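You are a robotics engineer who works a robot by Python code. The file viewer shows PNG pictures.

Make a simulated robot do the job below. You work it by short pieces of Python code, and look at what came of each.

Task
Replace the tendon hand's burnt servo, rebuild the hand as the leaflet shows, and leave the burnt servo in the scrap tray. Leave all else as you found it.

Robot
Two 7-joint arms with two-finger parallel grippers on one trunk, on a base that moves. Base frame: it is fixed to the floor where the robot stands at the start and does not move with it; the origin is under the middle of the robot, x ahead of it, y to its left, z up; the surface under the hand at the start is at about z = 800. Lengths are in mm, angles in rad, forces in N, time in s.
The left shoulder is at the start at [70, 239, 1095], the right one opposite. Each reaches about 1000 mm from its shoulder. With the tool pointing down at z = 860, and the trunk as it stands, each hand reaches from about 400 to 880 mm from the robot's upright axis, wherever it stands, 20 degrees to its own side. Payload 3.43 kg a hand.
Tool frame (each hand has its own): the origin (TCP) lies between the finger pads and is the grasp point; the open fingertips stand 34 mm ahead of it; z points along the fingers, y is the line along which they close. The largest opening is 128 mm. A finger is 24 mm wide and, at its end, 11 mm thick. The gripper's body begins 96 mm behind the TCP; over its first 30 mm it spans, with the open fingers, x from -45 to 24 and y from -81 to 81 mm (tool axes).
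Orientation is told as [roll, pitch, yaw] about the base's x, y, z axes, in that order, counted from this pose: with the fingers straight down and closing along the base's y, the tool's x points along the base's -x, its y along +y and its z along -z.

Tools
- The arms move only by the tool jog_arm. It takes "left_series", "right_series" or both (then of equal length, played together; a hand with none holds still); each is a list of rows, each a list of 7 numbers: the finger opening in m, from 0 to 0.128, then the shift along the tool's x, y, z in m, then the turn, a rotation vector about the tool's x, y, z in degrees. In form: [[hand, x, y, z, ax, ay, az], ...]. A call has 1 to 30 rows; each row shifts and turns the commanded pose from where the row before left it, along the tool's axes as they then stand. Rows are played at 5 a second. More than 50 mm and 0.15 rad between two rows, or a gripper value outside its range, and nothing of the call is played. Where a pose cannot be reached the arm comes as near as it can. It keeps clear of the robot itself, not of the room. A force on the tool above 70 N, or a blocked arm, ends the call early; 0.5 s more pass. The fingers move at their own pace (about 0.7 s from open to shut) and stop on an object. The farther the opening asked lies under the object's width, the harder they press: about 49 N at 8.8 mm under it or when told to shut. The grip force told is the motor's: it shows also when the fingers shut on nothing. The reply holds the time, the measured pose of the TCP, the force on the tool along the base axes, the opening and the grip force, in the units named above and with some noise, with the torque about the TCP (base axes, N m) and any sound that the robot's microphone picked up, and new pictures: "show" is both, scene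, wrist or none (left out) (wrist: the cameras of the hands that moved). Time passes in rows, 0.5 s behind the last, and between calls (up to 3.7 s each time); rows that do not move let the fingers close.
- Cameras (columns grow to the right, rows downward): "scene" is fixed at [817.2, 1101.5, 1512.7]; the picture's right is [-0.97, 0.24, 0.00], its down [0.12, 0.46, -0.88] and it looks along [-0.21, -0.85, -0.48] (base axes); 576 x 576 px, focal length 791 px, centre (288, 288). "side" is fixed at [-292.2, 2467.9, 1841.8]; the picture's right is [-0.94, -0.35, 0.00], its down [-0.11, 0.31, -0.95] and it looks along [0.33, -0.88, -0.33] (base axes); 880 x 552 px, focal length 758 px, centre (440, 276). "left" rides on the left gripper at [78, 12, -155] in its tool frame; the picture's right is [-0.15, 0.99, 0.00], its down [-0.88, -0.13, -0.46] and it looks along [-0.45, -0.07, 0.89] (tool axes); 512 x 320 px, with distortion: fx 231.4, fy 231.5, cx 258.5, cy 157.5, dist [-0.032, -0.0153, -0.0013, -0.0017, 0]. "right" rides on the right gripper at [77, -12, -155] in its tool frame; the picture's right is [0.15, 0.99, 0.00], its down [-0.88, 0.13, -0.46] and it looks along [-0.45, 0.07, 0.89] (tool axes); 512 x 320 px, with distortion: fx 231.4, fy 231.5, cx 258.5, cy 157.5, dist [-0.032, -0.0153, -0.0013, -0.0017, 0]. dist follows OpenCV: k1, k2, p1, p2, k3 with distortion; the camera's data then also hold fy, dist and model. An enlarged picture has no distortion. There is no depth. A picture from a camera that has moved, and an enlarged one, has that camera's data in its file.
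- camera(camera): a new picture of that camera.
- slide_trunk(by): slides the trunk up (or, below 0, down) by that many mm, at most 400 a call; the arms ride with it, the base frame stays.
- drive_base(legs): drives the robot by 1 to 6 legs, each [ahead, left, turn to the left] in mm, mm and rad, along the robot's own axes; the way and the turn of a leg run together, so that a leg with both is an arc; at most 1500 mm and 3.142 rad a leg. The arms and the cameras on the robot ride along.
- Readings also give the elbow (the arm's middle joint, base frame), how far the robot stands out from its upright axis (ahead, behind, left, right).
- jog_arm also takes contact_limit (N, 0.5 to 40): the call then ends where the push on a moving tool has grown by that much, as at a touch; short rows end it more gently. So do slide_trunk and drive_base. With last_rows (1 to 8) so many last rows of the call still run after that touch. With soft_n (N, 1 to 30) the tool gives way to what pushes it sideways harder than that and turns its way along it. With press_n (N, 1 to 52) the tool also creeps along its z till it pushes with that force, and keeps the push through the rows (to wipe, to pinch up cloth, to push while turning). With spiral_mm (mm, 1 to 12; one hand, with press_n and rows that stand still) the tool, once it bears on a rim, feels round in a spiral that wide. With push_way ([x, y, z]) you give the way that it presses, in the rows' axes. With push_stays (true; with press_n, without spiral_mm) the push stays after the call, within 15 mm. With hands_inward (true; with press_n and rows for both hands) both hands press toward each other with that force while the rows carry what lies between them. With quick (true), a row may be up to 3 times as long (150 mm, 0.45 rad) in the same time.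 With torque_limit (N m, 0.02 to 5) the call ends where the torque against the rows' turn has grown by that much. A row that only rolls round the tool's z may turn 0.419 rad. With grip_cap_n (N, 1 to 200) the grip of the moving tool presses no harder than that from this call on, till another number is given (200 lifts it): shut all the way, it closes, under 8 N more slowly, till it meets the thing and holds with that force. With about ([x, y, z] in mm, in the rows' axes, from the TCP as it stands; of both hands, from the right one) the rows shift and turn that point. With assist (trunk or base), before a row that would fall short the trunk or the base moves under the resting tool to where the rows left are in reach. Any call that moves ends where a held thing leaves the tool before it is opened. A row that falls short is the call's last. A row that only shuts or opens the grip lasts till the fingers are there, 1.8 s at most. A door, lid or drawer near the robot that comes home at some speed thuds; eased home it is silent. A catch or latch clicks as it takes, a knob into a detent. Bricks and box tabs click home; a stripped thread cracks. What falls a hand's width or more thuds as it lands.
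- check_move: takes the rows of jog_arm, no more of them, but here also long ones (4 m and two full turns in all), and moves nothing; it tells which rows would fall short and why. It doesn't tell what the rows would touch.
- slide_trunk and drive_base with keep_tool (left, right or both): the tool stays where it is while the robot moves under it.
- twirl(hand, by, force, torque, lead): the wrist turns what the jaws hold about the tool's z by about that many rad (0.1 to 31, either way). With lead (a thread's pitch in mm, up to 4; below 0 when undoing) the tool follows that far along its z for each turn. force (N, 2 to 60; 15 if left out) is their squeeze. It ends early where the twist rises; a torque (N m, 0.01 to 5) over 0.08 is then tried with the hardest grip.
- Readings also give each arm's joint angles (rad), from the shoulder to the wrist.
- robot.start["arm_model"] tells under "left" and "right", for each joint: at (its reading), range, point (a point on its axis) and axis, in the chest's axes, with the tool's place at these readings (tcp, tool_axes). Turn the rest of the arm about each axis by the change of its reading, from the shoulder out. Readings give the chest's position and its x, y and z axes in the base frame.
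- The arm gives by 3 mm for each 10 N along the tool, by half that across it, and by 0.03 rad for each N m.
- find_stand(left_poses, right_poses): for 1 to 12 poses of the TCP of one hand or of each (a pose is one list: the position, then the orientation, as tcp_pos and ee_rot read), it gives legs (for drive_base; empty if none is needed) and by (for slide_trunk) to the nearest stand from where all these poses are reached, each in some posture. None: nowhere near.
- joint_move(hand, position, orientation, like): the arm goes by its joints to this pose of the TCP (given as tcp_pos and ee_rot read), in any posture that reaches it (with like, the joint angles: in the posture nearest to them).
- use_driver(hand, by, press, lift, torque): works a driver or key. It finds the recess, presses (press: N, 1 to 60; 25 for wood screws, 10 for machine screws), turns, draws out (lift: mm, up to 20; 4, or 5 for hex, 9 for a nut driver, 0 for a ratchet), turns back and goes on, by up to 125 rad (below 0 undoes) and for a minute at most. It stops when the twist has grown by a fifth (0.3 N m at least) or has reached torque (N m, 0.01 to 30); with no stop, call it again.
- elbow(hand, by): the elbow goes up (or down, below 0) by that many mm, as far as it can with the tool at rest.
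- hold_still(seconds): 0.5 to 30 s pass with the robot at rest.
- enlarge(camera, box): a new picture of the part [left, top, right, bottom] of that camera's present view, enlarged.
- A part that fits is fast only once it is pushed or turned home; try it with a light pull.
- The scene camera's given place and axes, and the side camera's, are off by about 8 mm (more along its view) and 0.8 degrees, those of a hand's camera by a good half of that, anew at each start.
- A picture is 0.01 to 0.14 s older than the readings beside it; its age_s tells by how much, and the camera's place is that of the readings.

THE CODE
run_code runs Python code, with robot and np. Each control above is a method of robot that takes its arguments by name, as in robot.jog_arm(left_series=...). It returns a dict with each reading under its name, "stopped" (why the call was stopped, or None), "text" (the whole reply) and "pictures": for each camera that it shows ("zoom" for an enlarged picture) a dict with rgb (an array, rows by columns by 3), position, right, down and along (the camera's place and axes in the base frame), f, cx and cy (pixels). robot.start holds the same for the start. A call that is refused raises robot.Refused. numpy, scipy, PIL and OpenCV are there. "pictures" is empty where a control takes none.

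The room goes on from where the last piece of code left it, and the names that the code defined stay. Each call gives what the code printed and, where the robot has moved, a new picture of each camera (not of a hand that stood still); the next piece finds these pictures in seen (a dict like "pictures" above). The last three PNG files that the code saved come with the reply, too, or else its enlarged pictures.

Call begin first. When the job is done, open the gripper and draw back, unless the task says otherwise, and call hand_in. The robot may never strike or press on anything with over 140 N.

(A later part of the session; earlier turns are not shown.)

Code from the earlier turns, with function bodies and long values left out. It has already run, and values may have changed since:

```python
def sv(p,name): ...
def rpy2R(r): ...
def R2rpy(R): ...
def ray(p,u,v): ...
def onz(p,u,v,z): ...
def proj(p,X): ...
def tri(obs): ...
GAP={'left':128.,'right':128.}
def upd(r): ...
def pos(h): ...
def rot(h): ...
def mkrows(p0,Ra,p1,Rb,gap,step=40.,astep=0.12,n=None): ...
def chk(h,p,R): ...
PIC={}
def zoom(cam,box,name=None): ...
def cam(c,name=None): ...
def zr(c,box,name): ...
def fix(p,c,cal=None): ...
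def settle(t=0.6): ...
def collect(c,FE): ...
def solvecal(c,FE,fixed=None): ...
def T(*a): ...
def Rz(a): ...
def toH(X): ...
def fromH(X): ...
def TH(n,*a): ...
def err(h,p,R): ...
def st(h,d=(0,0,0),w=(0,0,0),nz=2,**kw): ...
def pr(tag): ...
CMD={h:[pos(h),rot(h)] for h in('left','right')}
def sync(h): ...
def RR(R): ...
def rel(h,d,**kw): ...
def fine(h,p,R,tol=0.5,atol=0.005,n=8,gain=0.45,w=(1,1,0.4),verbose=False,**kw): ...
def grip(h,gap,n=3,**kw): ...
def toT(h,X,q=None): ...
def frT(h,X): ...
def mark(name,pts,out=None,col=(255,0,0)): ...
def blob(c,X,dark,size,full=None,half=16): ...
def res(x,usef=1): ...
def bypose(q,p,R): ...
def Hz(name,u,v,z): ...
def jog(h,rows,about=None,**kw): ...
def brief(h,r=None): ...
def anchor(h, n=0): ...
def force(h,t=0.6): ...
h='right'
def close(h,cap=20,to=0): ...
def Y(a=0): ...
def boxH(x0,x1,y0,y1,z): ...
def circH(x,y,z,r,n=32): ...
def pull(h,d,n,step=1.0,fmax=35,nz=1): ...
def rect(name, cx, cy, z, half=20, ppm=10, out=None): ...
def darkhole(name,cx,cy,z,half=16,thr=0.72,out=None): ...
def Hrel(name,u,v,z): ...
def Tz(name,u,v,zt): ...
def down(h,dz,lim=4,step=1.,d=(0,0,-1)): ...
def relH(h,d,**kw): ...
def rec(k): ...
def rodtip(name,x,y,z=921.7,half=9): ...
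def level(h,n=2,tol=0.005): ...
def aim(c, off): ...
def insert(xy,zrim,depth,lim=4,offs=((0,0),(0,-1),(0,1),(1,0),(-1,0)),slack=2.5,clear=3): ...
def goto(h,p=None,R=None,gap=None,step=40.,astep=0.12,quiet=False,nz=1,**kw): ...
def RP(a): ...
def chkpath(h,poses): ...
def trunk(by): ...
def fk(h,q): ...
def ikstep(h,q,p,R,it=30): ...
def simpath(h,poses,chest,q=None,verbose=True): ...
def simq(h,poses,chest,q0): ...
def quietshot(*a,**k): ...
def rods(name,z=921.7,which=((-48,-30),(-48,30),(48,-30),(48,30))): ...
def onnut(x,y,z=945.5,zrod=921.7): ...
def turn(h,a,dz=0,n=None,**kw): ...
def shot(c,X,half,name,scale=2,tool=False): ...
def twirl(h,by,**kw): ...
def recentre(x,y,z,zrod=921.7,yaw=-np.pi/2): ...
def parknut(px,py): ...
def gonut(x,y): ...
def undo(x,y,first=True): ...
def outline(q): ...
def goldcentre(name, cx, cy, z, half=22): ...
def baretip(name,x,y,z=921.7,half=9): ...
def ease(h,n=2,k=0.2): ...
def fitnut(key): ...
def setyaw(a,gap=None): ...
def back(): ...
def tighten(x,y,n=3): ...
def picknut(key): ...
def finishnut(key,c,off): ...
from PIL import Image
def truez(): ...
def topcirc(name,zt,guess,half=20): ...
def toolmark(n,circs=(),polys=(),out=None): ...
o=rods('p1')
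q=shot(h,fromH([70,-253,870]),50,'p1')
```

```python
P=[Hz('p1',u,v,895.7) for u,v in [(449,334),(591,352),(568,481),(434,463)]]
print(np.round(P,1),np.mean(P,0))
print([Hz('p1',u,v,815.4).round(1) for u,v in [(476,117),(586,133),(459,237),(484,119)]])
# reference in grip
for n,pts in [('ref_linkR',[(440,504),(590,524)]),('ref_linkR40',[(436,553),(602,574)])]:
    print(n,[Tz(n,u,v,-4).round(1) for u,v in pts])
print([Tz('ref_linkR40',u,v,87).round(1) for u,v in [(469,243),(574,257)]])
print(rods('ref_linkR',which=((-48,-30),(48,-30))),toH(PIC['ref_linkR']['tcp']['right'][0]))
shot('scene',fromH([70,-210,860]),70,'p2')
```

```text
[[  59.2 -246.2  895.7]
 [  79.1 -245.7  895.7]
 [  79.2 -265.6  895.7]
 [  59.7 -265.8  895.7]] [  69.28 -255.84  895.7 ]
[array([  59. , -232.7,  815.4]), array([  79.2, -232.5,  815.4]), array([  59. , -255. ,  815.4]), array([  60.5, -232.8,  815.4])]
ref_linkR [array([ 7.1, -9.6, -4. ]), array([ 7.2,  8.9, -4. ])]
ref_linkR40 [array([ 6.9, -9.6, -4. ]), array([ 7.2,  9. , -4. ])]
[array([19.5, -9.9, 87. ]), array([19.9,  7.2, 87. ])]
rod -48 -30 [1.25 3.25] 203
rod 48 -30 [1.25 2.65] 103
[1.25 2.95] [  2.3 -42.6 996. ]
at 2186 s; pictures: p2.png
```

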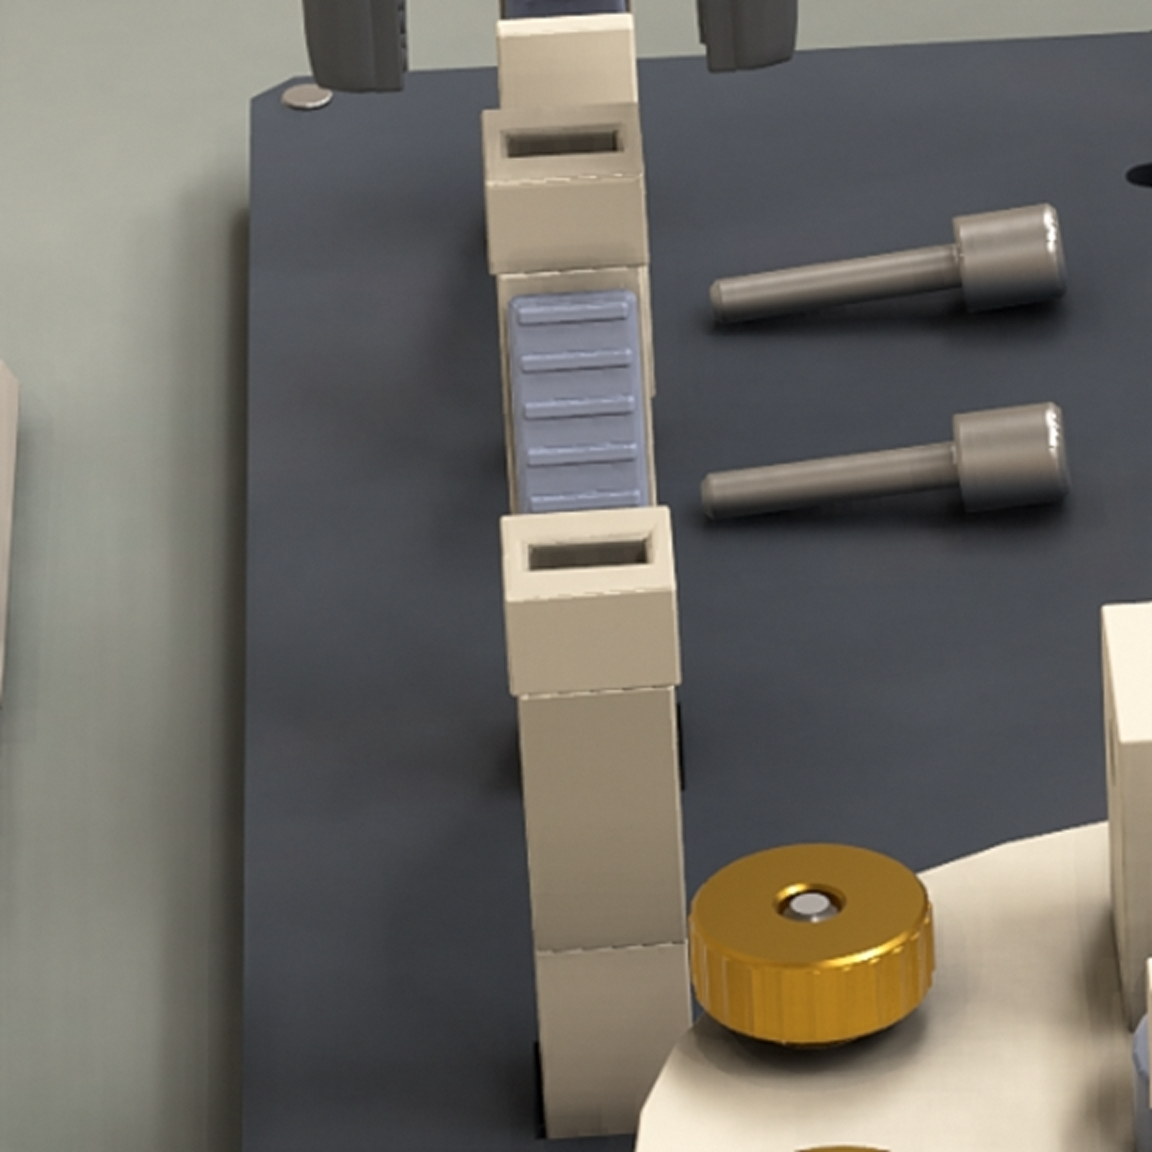

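```python
goto(h,fromH([69.6,-252.9,945]),quiet=True)
goto(h,fromH([69.6,-252.9,896]),step=6,contact_limit=4,nz=2)
z=truez(); rel(h,[0,0,891.7-z],step=3,contact_limit=4,nz=2)
q=shot(h,[5,0,35],45,'p1',tool=True); print(toH(q['true']))
def box(x0,x1,y0,y1,z): return [[x0,y0,z],[x1,y0,z],[x1,y1,z],[x0,y1,z]]
toolmark('p1',polys=[box(-12.9,7.1,-9.6,9,-4),box(-0.3,19.7,-9.9,7.2,76.3)])
```

```text
r H [  69.5 -253.8  898.2] cmd [  69.6 -252.9  896. ] rpy [0.002, 0.001, -1.686] F [-0.1, -0.1, 0.0] T [0.01, 0.01, 0.0] gap 35.4 gf 0.0 
r H [  70.3 -253.7  891.4] cmd [  69.6 -252.9  889.7] rpy [0.002, 0.001, -1.686] F [-0.5, 0.6, -0.4] T [0.05, 0.02, -0.01] gap 35.4 gf 0.1 
[  70.45 -253.7   891.57]
at 2190 s; pictures: scene, right, side, p1.png
```

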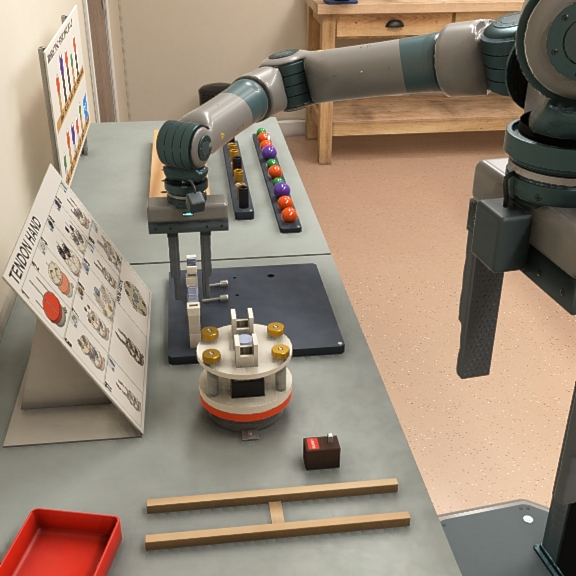

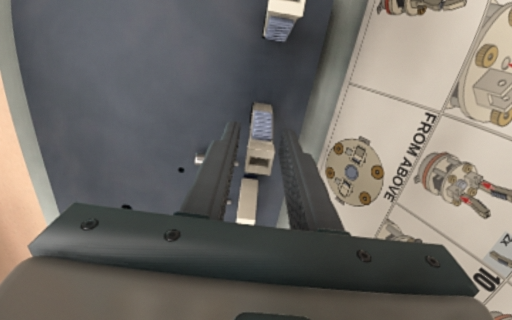

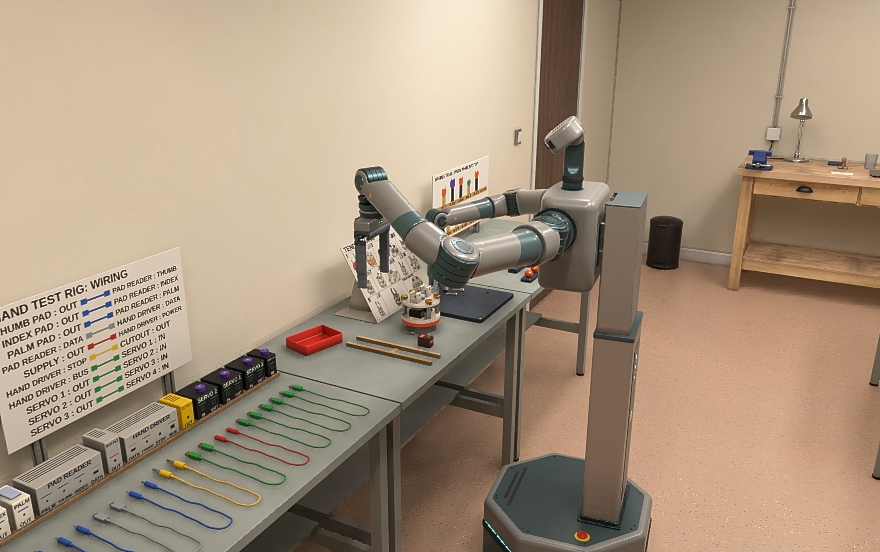

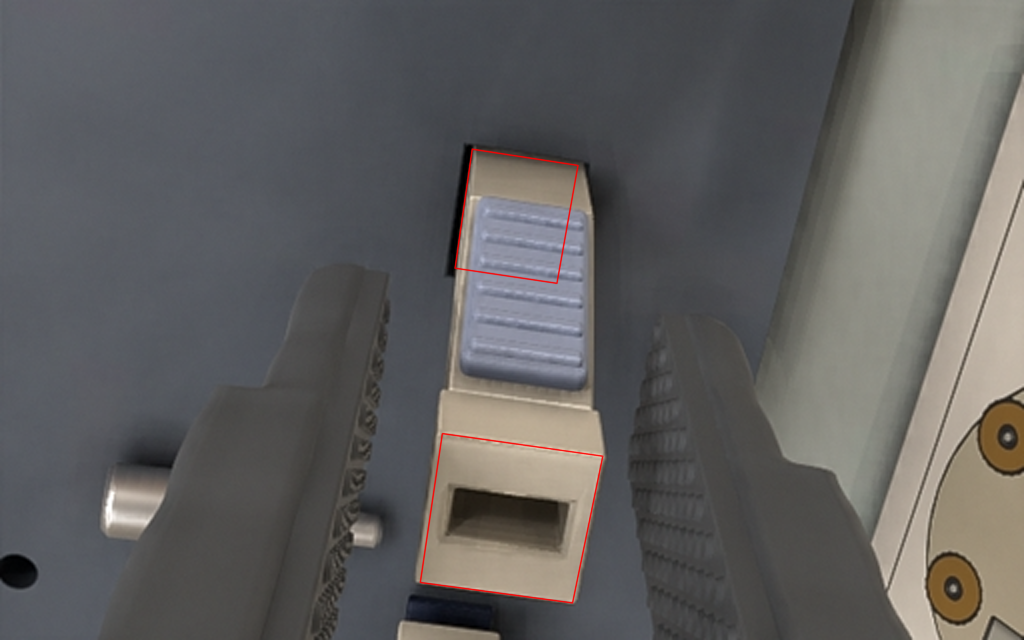

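```python
close(h,30); print(ease(h))
pull(h,[0,0,1],7,2.0,fmax=12)
rel(h,[0,0,40],step=8)
q=shot(h,[5,0,55],40,'p1',tool=True)
toolmark('p1',polys=[box(-12.9,7.1,-9.6,9,-4),box(-0.3,19.7,-9.9,7.2,87)])
```

```text
r H [  70.5 -254.2  891.7] cmd [  69.6 -252.9  889.7] rpy [0.002, -0.002, -1.687] F [-0.5, 0.5, 2.2] T [0.02, 0.0, 0.01] gap 19.1 gf 29.4 
[-0.21 -0.05  2.49]
0 H [  70.1 -254.8  891.9] cmd [  69.6 -252.9  891.7] F(H) [-0.1  0.6 -1.1] T [0.01 0.01 0.01] gap 19.1
1 H [  69.  -252.9  894.9] cmd [  69.6 -252.9  893.7] F(H) [-0.5 -1.2  0.4] T [-0.    0.03 -0.02] gap 19.1
2 H [  70.7 -253.7  897.4] cmd [  69.6 -252.9  895.7] F(H) [-0.2 -0.3 -0.3] T [-0.01  0.01 -0.01] gap 19.1
3 H [  70.4 -253.8  898.9] cmd [  69.6 -252.9  897.7] F(H) [-0.7 -1.  -0.2] T [-0.08  0.   -0.01] gap 19.1
4 H [  69.5 -253.8  900.8] cmd [  69.6 -252.9  899.7] F(H) [-0.5 -2.6 -0.2] T [-0.15  0.   -0.01] gap 19.1
5 H [  70.5 -252.6  903. ] cmd [  69.6 -252.9  901.7] F(H) [-0.6  0.2  0.7] T [-0.04  0.03  0.  ] gap 19.1
6 H [  70.  -253.3  905.6] cmd [  69.6 -252.9  903.7] F(H) [0.1 0.1 0.2] T [-0.01 -0.   -0.03] gap 19.1
r H [  70.  -253.5  943.9] cmd [  69.6 -252.9  943.7] rpy [0.003, -0.004, -1.688] F [-0.5, 0.3, -0.9] T [-0.02, 0.02, 0.0] gap 19.1 gf 29.0
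at 2200 s; pictures: scene, right, side, p1.png
```

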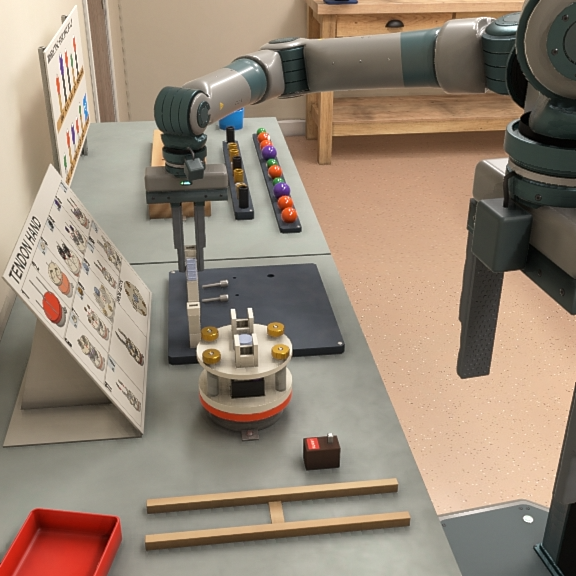

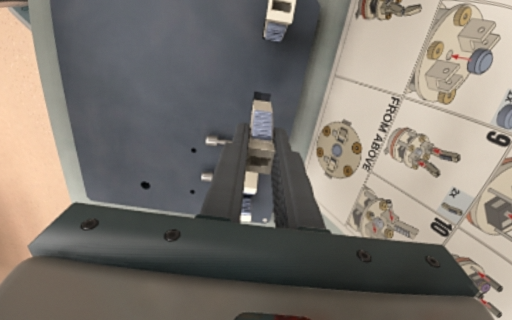

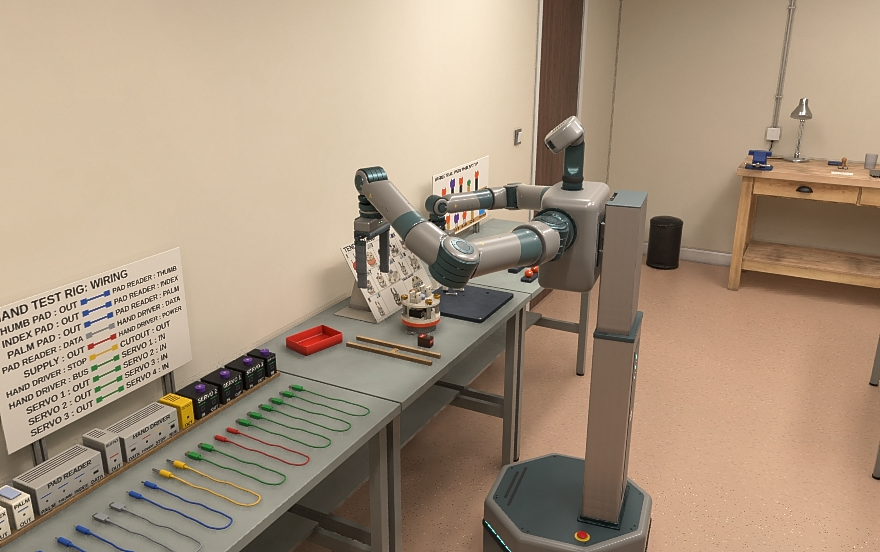

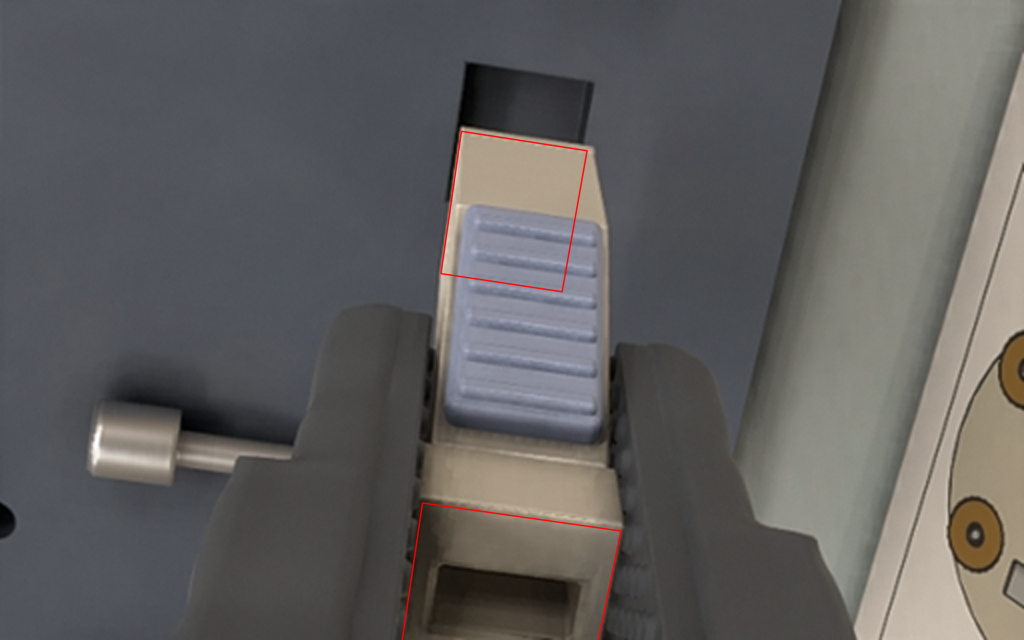

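```python
F=[Tz('p1',u,v,87) for u,v in [(460,127),(594,146)]]; print(np.round(F,1))
footR=np.mean(F,0)+[-10,0,0]; print(footR)
goto(h,fromH([69.6,-253,1060]),quiet=True)
goto(h,fromH([0,-46,1060]),Y(-np.pi/2),quiet=True,nz=2)
goto(h,fromH([1,-46,1036]),step=6,nz=2,contact_limit=4); print(level(h))
q=shot(h,fromH([0,-30,930]),45,'p1'); o=rods('p1',which=((-48,-30),(48,-30))); print(o,toH(q['true']))
print('ref40',rods('ref_linkR40',which=((-48,-30),(48,-30))),toH(PIC['ref_linkR40']['tcp']['right'][0]))
print(aim(np.array([0,-36])+o,footR))
```

```text
[[ 20.2 -10.1  87. ]
 [ 20.4   8.1  87. ]]
[10.3  -1.01 87.  ]
r H [   1.5  -45.5 1036.6] cmd [   1.  -46. 1036.] rpy [0.001, -0.004, -1.688] F [0.4, 0.6, -0.7] T [-0.01, -0.02, 0.01] gap 19.1 gf 29.5 
[0. 0. 0.]
rod -48 -30 [1.65 0.65] 207
rod 48 -30 [ 1.75 -0.05] 100
[1.7 0.3] [   1.76  -45.93 1037.36]
rod -48 -30 [1.05 2.85] 205
rod 48 -30 [0.85 2.35] 106
ref40 [0.95 2.6 ] [   2.3  -42.6 1036. ]
[  2.61 -45.66]
at 2204 s; pictures: scene, right, side, p1.png
```

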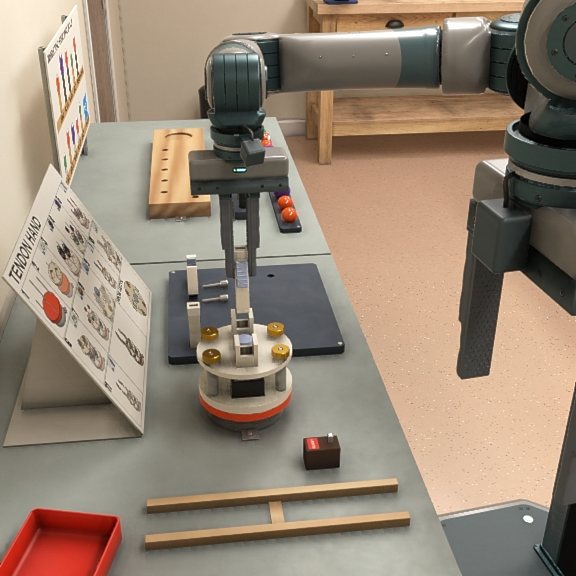

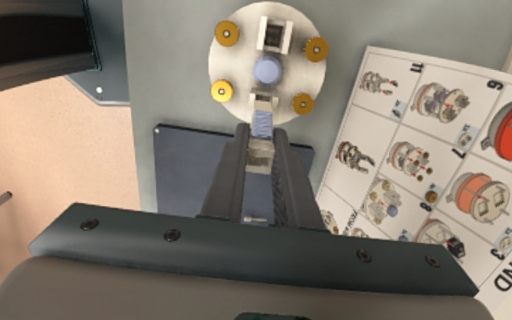

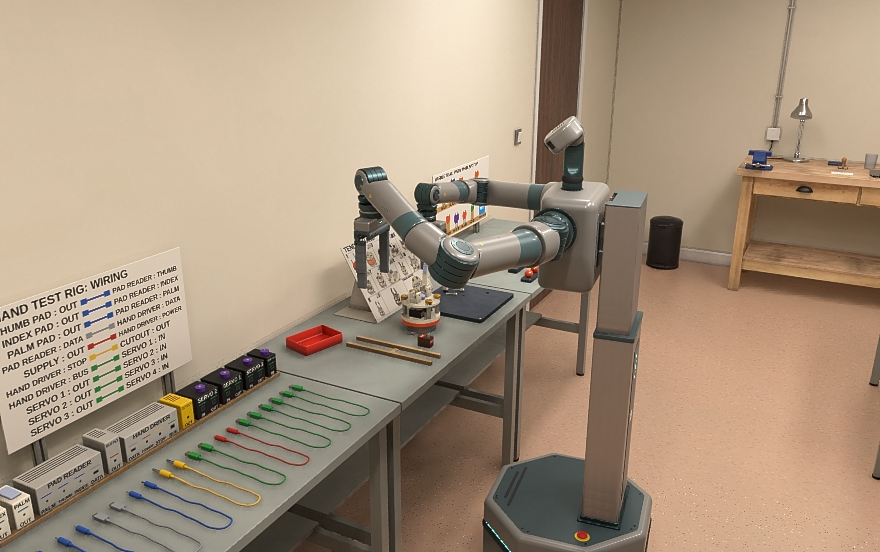

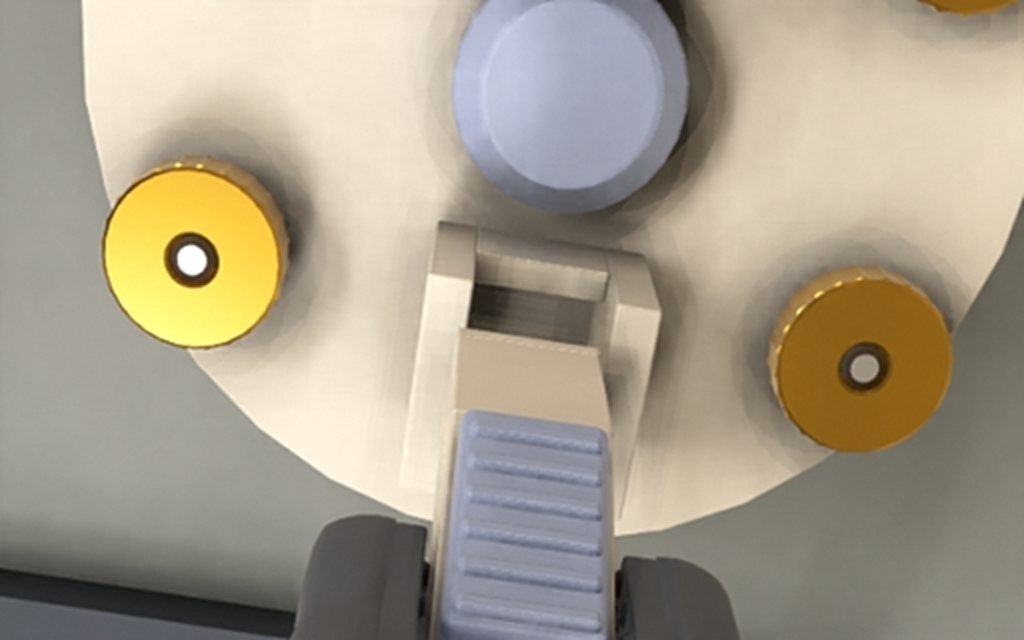

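```python
K=[Hz('p1',u,v,943) for u,v in [(472,281),(616,305)]]; print(np.round(K,1),np.mean(K,0))
zf=PIC['p1']['tcp']['right'][0][2]-87
Fh=[Hz('p1',u,v,zf) for u,v in [(459,326),(597,347)]]; print(np.round(Fh,1),np.mean(Fh,0))
goto(h,fromH([2.6,-45.7,1032]),nz=2,step=2,contact_limit=4)
q=shot(h,fromH([0,-30,930]),45,'p1'); o=rods('p1',which=((-48,-30),(48,-30))); print(o,toH(q['true']))
print(aim(np.array([0,-36])+o,footR))
```

```text
[[ -7.8 -21.7 943. ]
 [ 11.1 -21.9 943. ]] [  1.67 -21.77 943.  ]
[[ -8.7 -25.9 950.2]
 [  9.  -25.9 950.2]] [  0.16 -25.89 950.16]
r H [   2.5  -46.3 1032.3] cmd [   2.6  -45.7 1032. ] rpy [0.001, -0.004, -1.688] F [-0.6, 1.0, -1.2] T [-0.03, 0.01, 0.02] gap 19.1 gf 29.1 
rod -48 -30 [2.05 1.65] 207
rod 48 -30 [1.85 1.05] 101
[1.95 1.35] [   2.24  -46.58 1032.91]
[  2.86 -44.61]
at 2206 s; pictures: scene, right, side, p1.png
```

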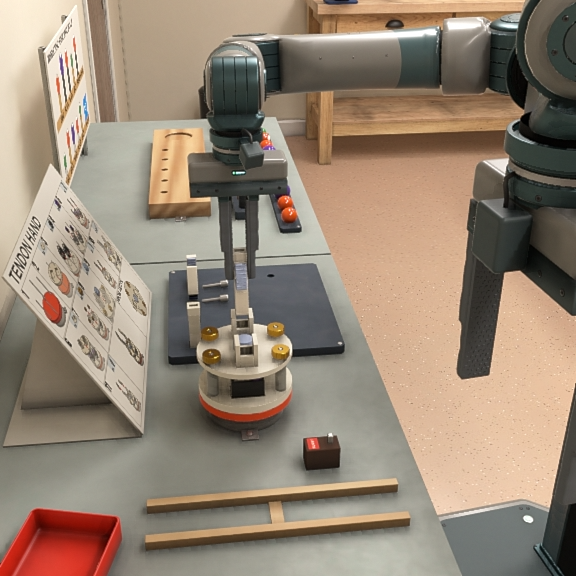

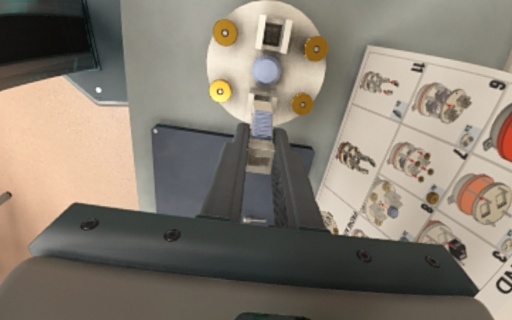

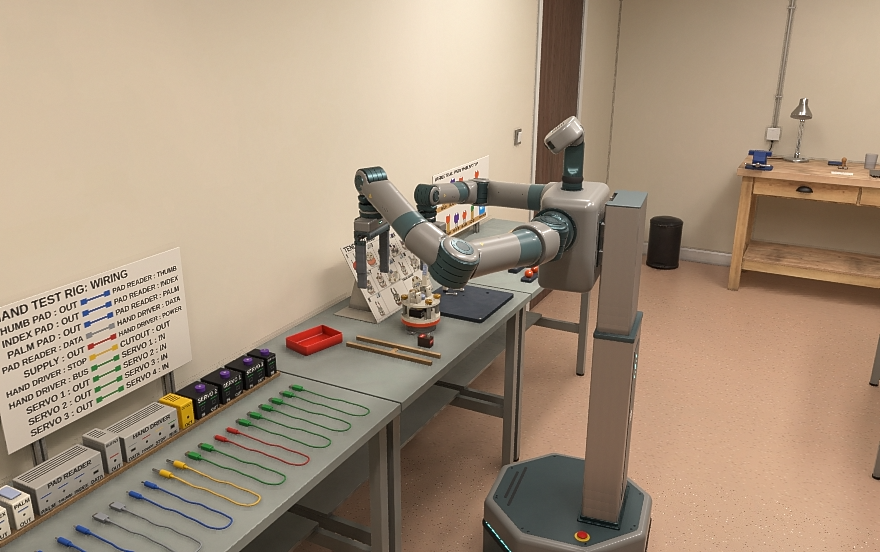

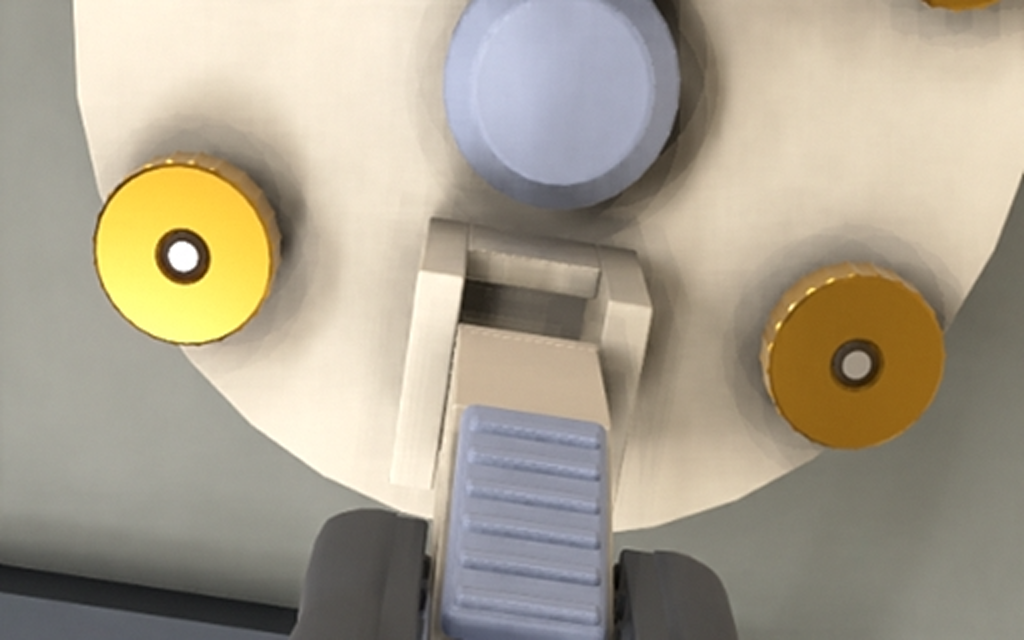

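```python
goto(h,fromH([2.7,-44.9,1032]),nz=2,quiet=True)
down(h,15,lim=3,step=1.5)
q=shot(h,fromH([0,-30,930]),45,'p1'); o=rods('p1',which=((-48,-30),(48,-30))); print(o,toH(q['true']),force(h))
print(aim(np.array([0,-36])+o,footR))
```

```text
r H [   2.8  -44.  1017. ] cmd [   2.7  -44.9 1017. ] rpy [0.003, -0.004, -1.688] F [-0.7, -0.5, -0.4] T [0.0, 0.0, 0.01] gap 19.1 gf 28.9 
rod -48 -30 [2.45 1.45] 206
rod 48 -30 [2.15 0.75] 104
[2.3 1.1] [   3.22  -44.62 1017.72] [ 0.51  0.17 -0.49]
[  3.03 -44.86]
at 2209 s; pictures: scene, right, side, p1.png
```

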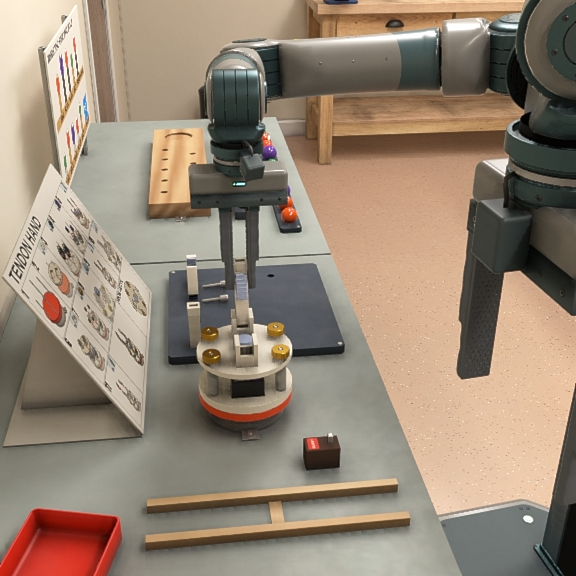

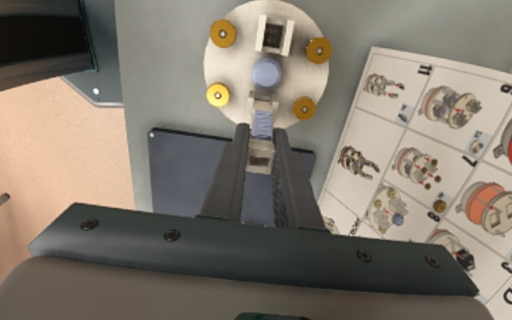

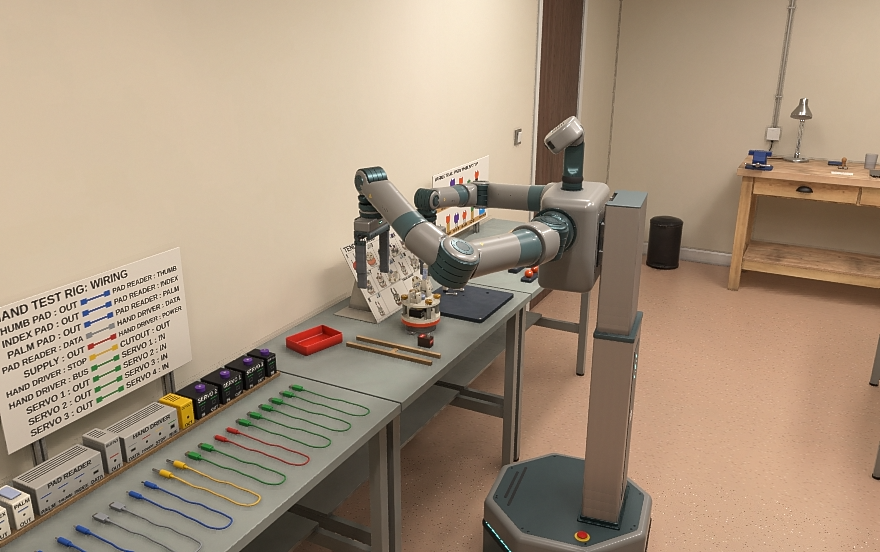

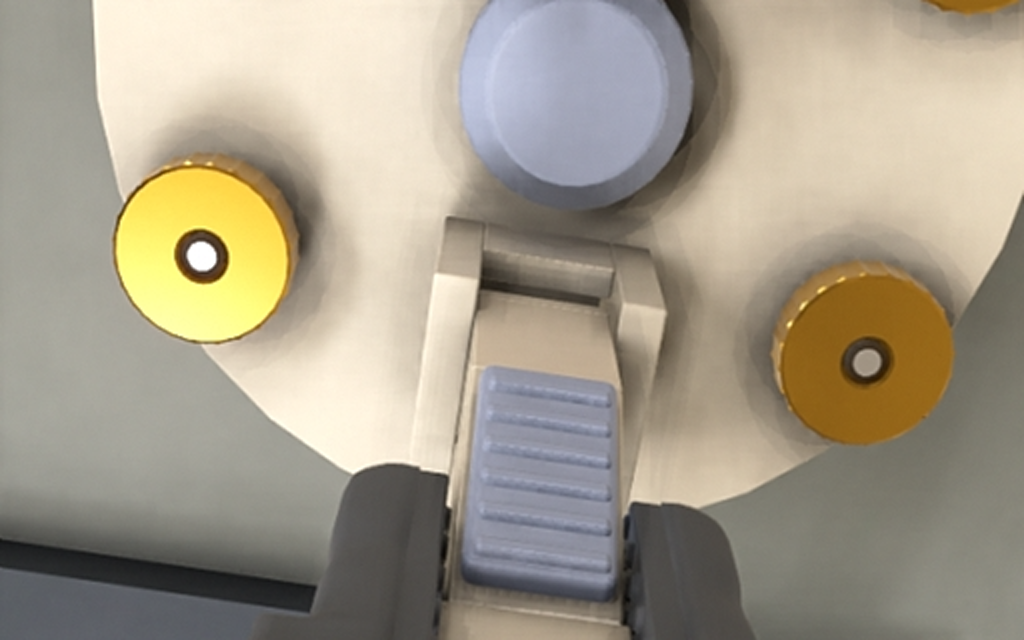

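```python
goto(h,fromH([2.9,-45.0,1017]),nz=2,quiet=True)
down(h,26,lim=4,step=1.5)
q=shot(h,fromH([0,-30,930]),45,'p1'); o=rods('p1',which=((-48,-30),(48,-30))); print(o,toH(q['true']),force(h))
```

```text
TOUCH
r H [  1.9 -44.9 995.1] cmd [  2.9 -45.  995.1] rpy [0.0, -0.006, -1.688] F [-1.7, -0.3, -1.3] T [-0.02, 0.09, -0.01] gap 19.1 gf 29.0 STOPPED
rod -48 -30 [2.15 1.25] 205
rod 48 -30 [2.05 0.45] 102
[2.1  0.85] [  2.12 -45.08 995.53] [-1.95  0.06 -0.24]
at 2215 s; pictures: scene, right, side, p1.png
```

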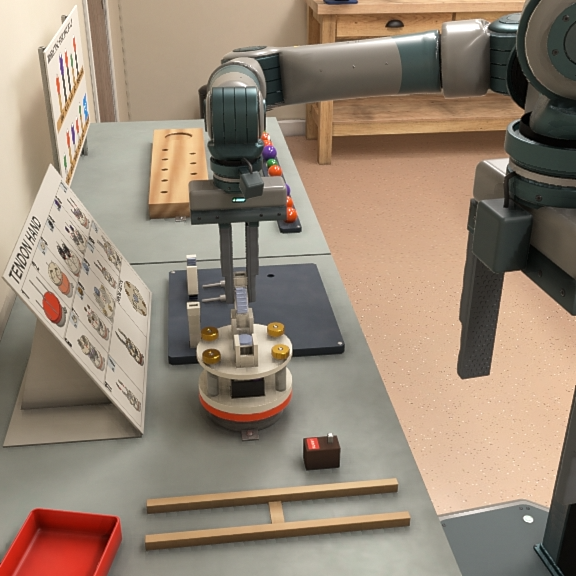

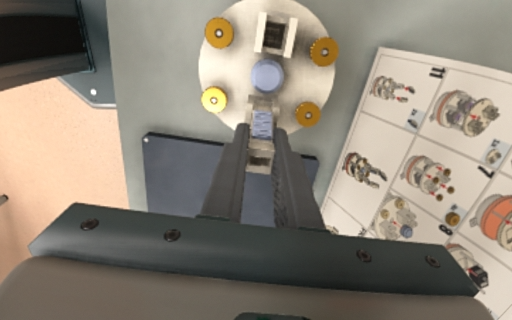

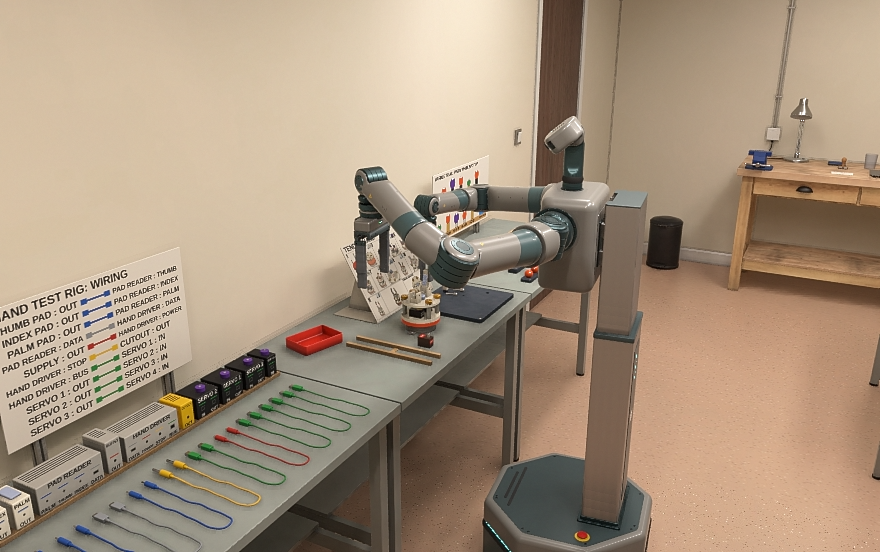

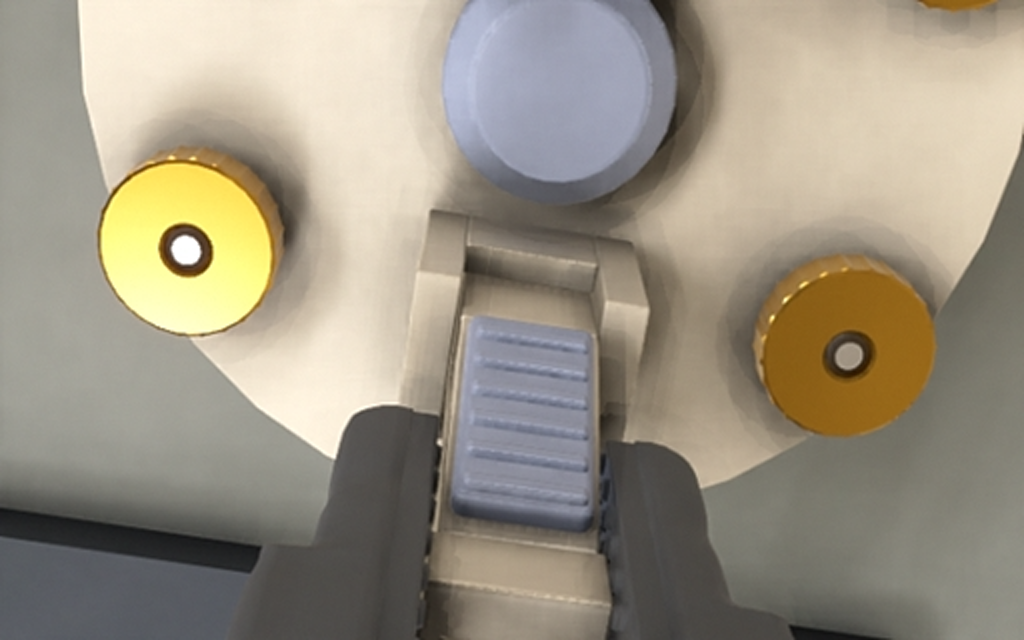

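```python
print(ease(h))
pull(h,[0,0,-1],4,1.0,fmax=9,nz=2)
rel(h,[0,0,3.5],nz=2); print(ease(h))
grip(h,36,4)
rel(h,[0,0,60],step=8)
goto(h,fromH([69.5,-155,1055]),Y(-np.pi/2),quiet=True)
goto(h,fromH([69.5,-155,945]),step=15,nz=2); print(level(h))
q=shot(h,fromH([69.5,-160,870]),50,'p1'); print(toH(q['true']))
Image.fromarray(PIC['ref_linkL']['rgb']).save('r1.png')
Image.fromarray(PIC['ref_linkL40']['rgb']).save('r2.png')
```

```text
[-0.08 -0.14 -0.47]
0 H [  1.5 -44.9 995. ] cmd [  2.4 -45.1 994.1] F(H) [ 0.3 -1.   1.6] T [-0.03 -0.07  0.  ] gap 19.1
1 H [  1.4 -44.9 995. ] cmd [  2.4 -45.1 993.1] F(H) [-0.3 -1.6  3.4] T [-0.   -0.05 -0.03] gap 19.1
2 H [  1.5 -44.9 995. ] cmd [  2.4 -45.1 992.1] F(H) [-0.1 -1.3  4.6] T [-0.02 -0.04 -0.02] gap 19.1
3 H [  1.4 -45.  995. ] cmd [  2.4 -45.1 991.1] F(H) [ 0.1 -1.9  8.6] T [-0.01 -0.02  0.01] gap 19.1
r H [  1.5 -44.9 995. ] cmd [  2.4 -45.1 994.6] rpy [0.002, -0.004, -1.687] F [-0.3, -1.6, 2.2] T [-0.04, -0.04, 0.01] gap 19.1 gf 28.8 
[-0.03 -0.77 -0.36]
r H [  2.7 -44.5 995.3] cmd [  2.4 -45.2 994.6] rpy [0.001, 0.004, -1.687] F [-0.1, 0.2, -0.2] T [0.0, 0.0, -0.02] gap 36.0 gf 0.1 
r H [   0.5  -44.5 1054.9] cmd [   2.4  -45.2 1054.6] rpy [0.001, 0.004, -1.687] F [0.4, -1.1, 0.6] T [0.0, 0.01, -0.02] gap 36.0 gf 0.1 
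r H [  67.5 -155.4  946.6] cmd [  69.5 -155.   945. ] rpy [-0.001, 0.002, -1.687] F [-0.3, 0.4, -0.5] T [0.02, -0.01, -0.02] gap 36.0 gf 0.0 
[-0. -0.  0.]
[  68.04 -155.51  946.52]
at 2230 s; pictures: scene, right, side, p1.png, r1.png, r2.png
```

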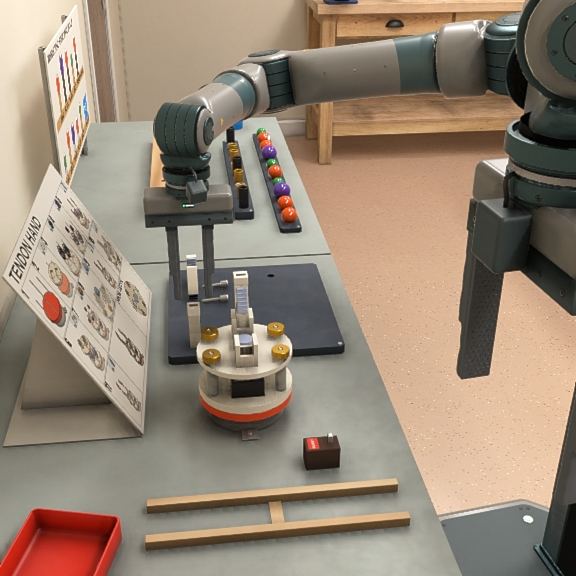

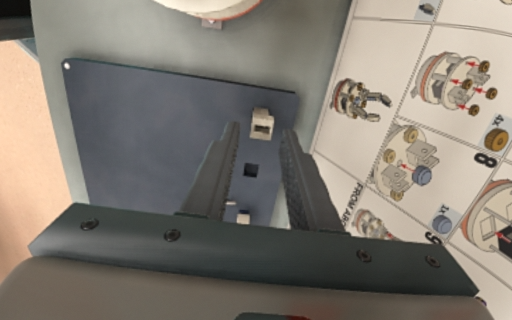

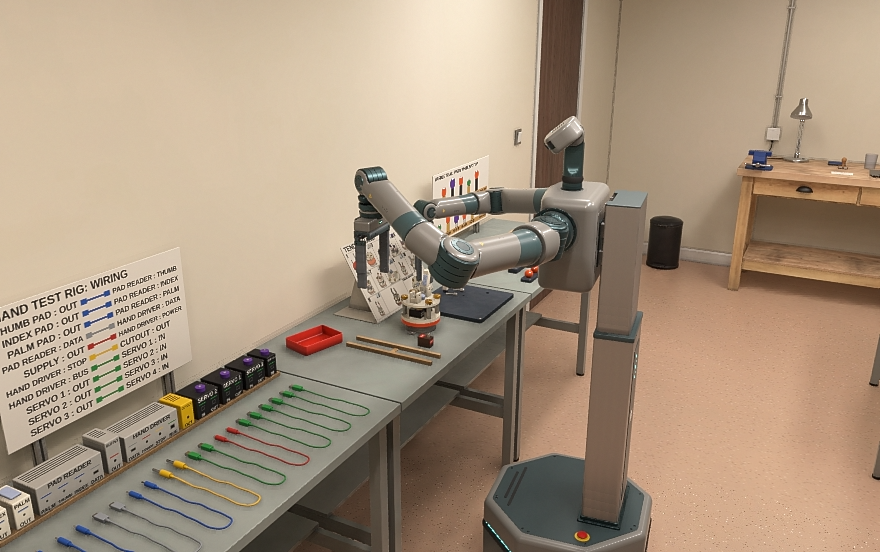

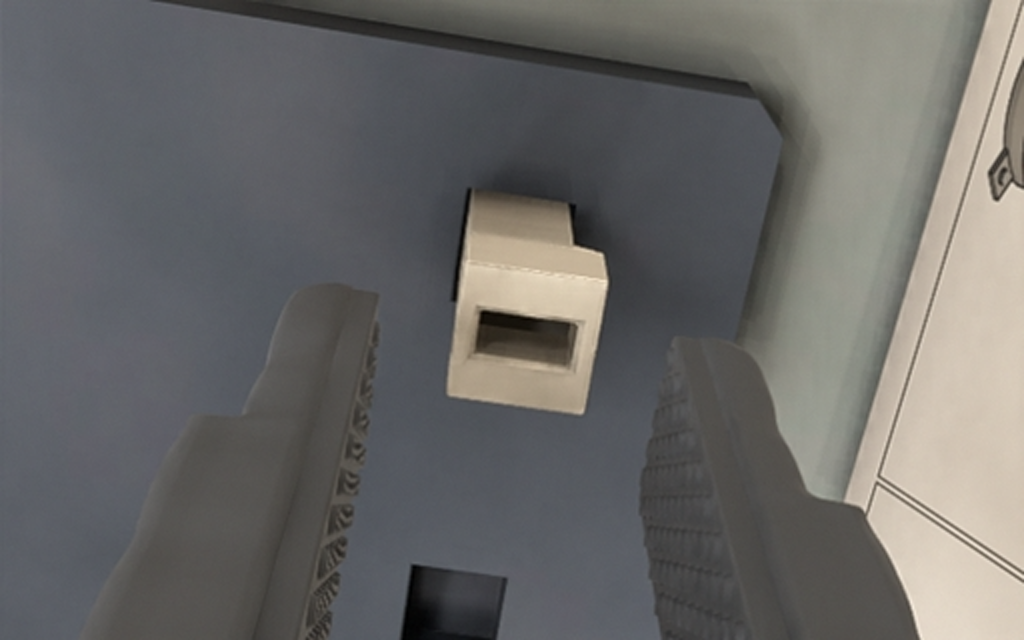

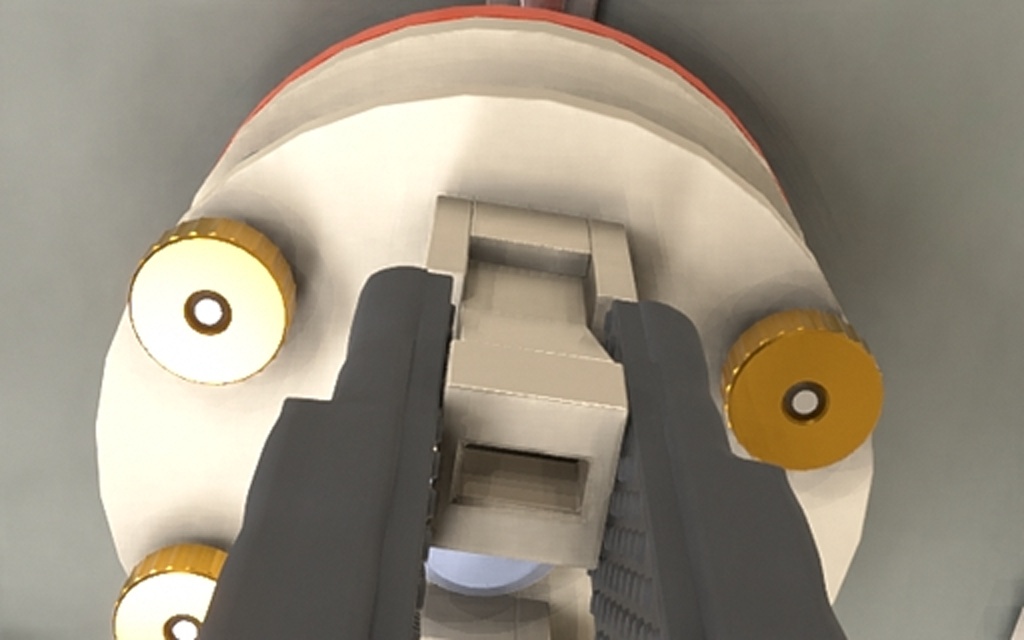

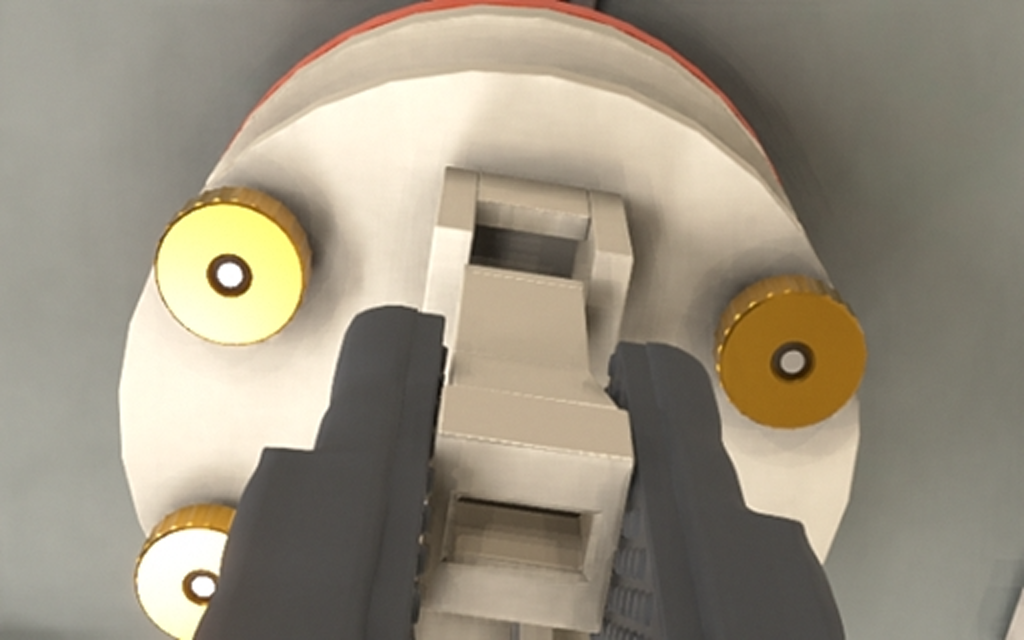

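```python
P=[Hz('p1',u,v,895.7) for u,v in [(461,259),(609,279),(583,415),(447,396)]]
print(np.round(P,1),np.mean(P,0))
print([Hz('p1',u,v,815.4).round(1) for u,v in [(468,188),(576,205),(472,190),(569,204)]])
for n,pts in [('ref_linkL',[(445,385),(627,407)]),('ref_linkL40',[(436,433),(633,459)])]:
    print(n,[Tz(n,u,v,-4).round(1) for u,v in pts])
print([Tz('ref_linkL40',u,v,87).round(1) for u,v in [(466,263),(584,281)]])
print(rods('ref_linkL',which=((-48,30),(48,30))),toH(PIC['ref_linkL']['tcp']['right'][0]))
top=np.mean([Tz('ref_linkL40',u,v,-4) for u,v in [(436,433),(633,459)]],0)+[-10,0,0]
xy=aim(np.mean(P,0),top); print(top,xy)
goto(h,fromH([*xy,945]),quiet=True)
goto(h,fromH([*xy,896]),step=6,contact_limit=4,nz=2)
z=truez(); rel(h,[0,0,891.8-z],step=3,contact_limit=4,nz=2)
q=shot(h,[5,0,35],45,'p1',tool=True); print(toH(q['true']))
fl=np.mean([Tz('ref_linkL40',u,v,87) for u,v in [(466,263),(584,281)]],0)
toolmark('p1',polys=[box(top[0]-10,top[0]+10,top[1]-9.7,top[1]+9.7,-4),box(fl[0]-20,fl[0],fl[1]-9,fl[1]+9,76.3)])
```

```text
[[  60.1 -142.3  895.7]
 [  80.3 -142.   895.7]
 [  80.4 -162.3  895.7]
 [  60.9 -162.4  895.7]] [  70.42 -152.25  895.7 ]
[array([  60.6, -154. ,  815.4]), array([  80.9, -154.1,  815.4]), array([  61.4, -154.3,  815.4]), array([  79.5, -154.1,  815.4])]
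ref_linkL [array([ 13.1, -10.3,  -4. ]), array([13.6,  9. , -4. ])]
ref_linkL40 [array([ 13.2, -10.4,  -4. ]), array([13.4,  9.1, -4. ])]
[array([ 2.1, -8.2, 87. ]), array([ 2.1,  9.6, 87. ])]
rod -48 30 [1.35 2.15] 190
rod 48 30 [1.25 1.45] 115
[1.3 1.8] [  1.1  46.4 996. ]
[ 3.32 -0.62 -4.  ] [  71.03 -155.56]
r H [  71.2 -156.1  898.1] cmd [  71.  -155.6  896. ] rpy [0.001, 0.004, -1.687] F [-0.2, 0.3, -0.6] T [0.01, -0.01, 0.01] gap 36.0 gf 0.0 
r H [  70.4 -156.2  890.9] cmd [  71.  -155.6  889.2] rpy [0.001, 0.004, -1.687] F [0.1, -0.4, 0.0] T [-0.01, 0.02, -0.01] gap 36.0 gf 0.2 
[  70.82 -156.26  891.1 ]
at 2235 s; pictures: scene, right, side, p1.png
```

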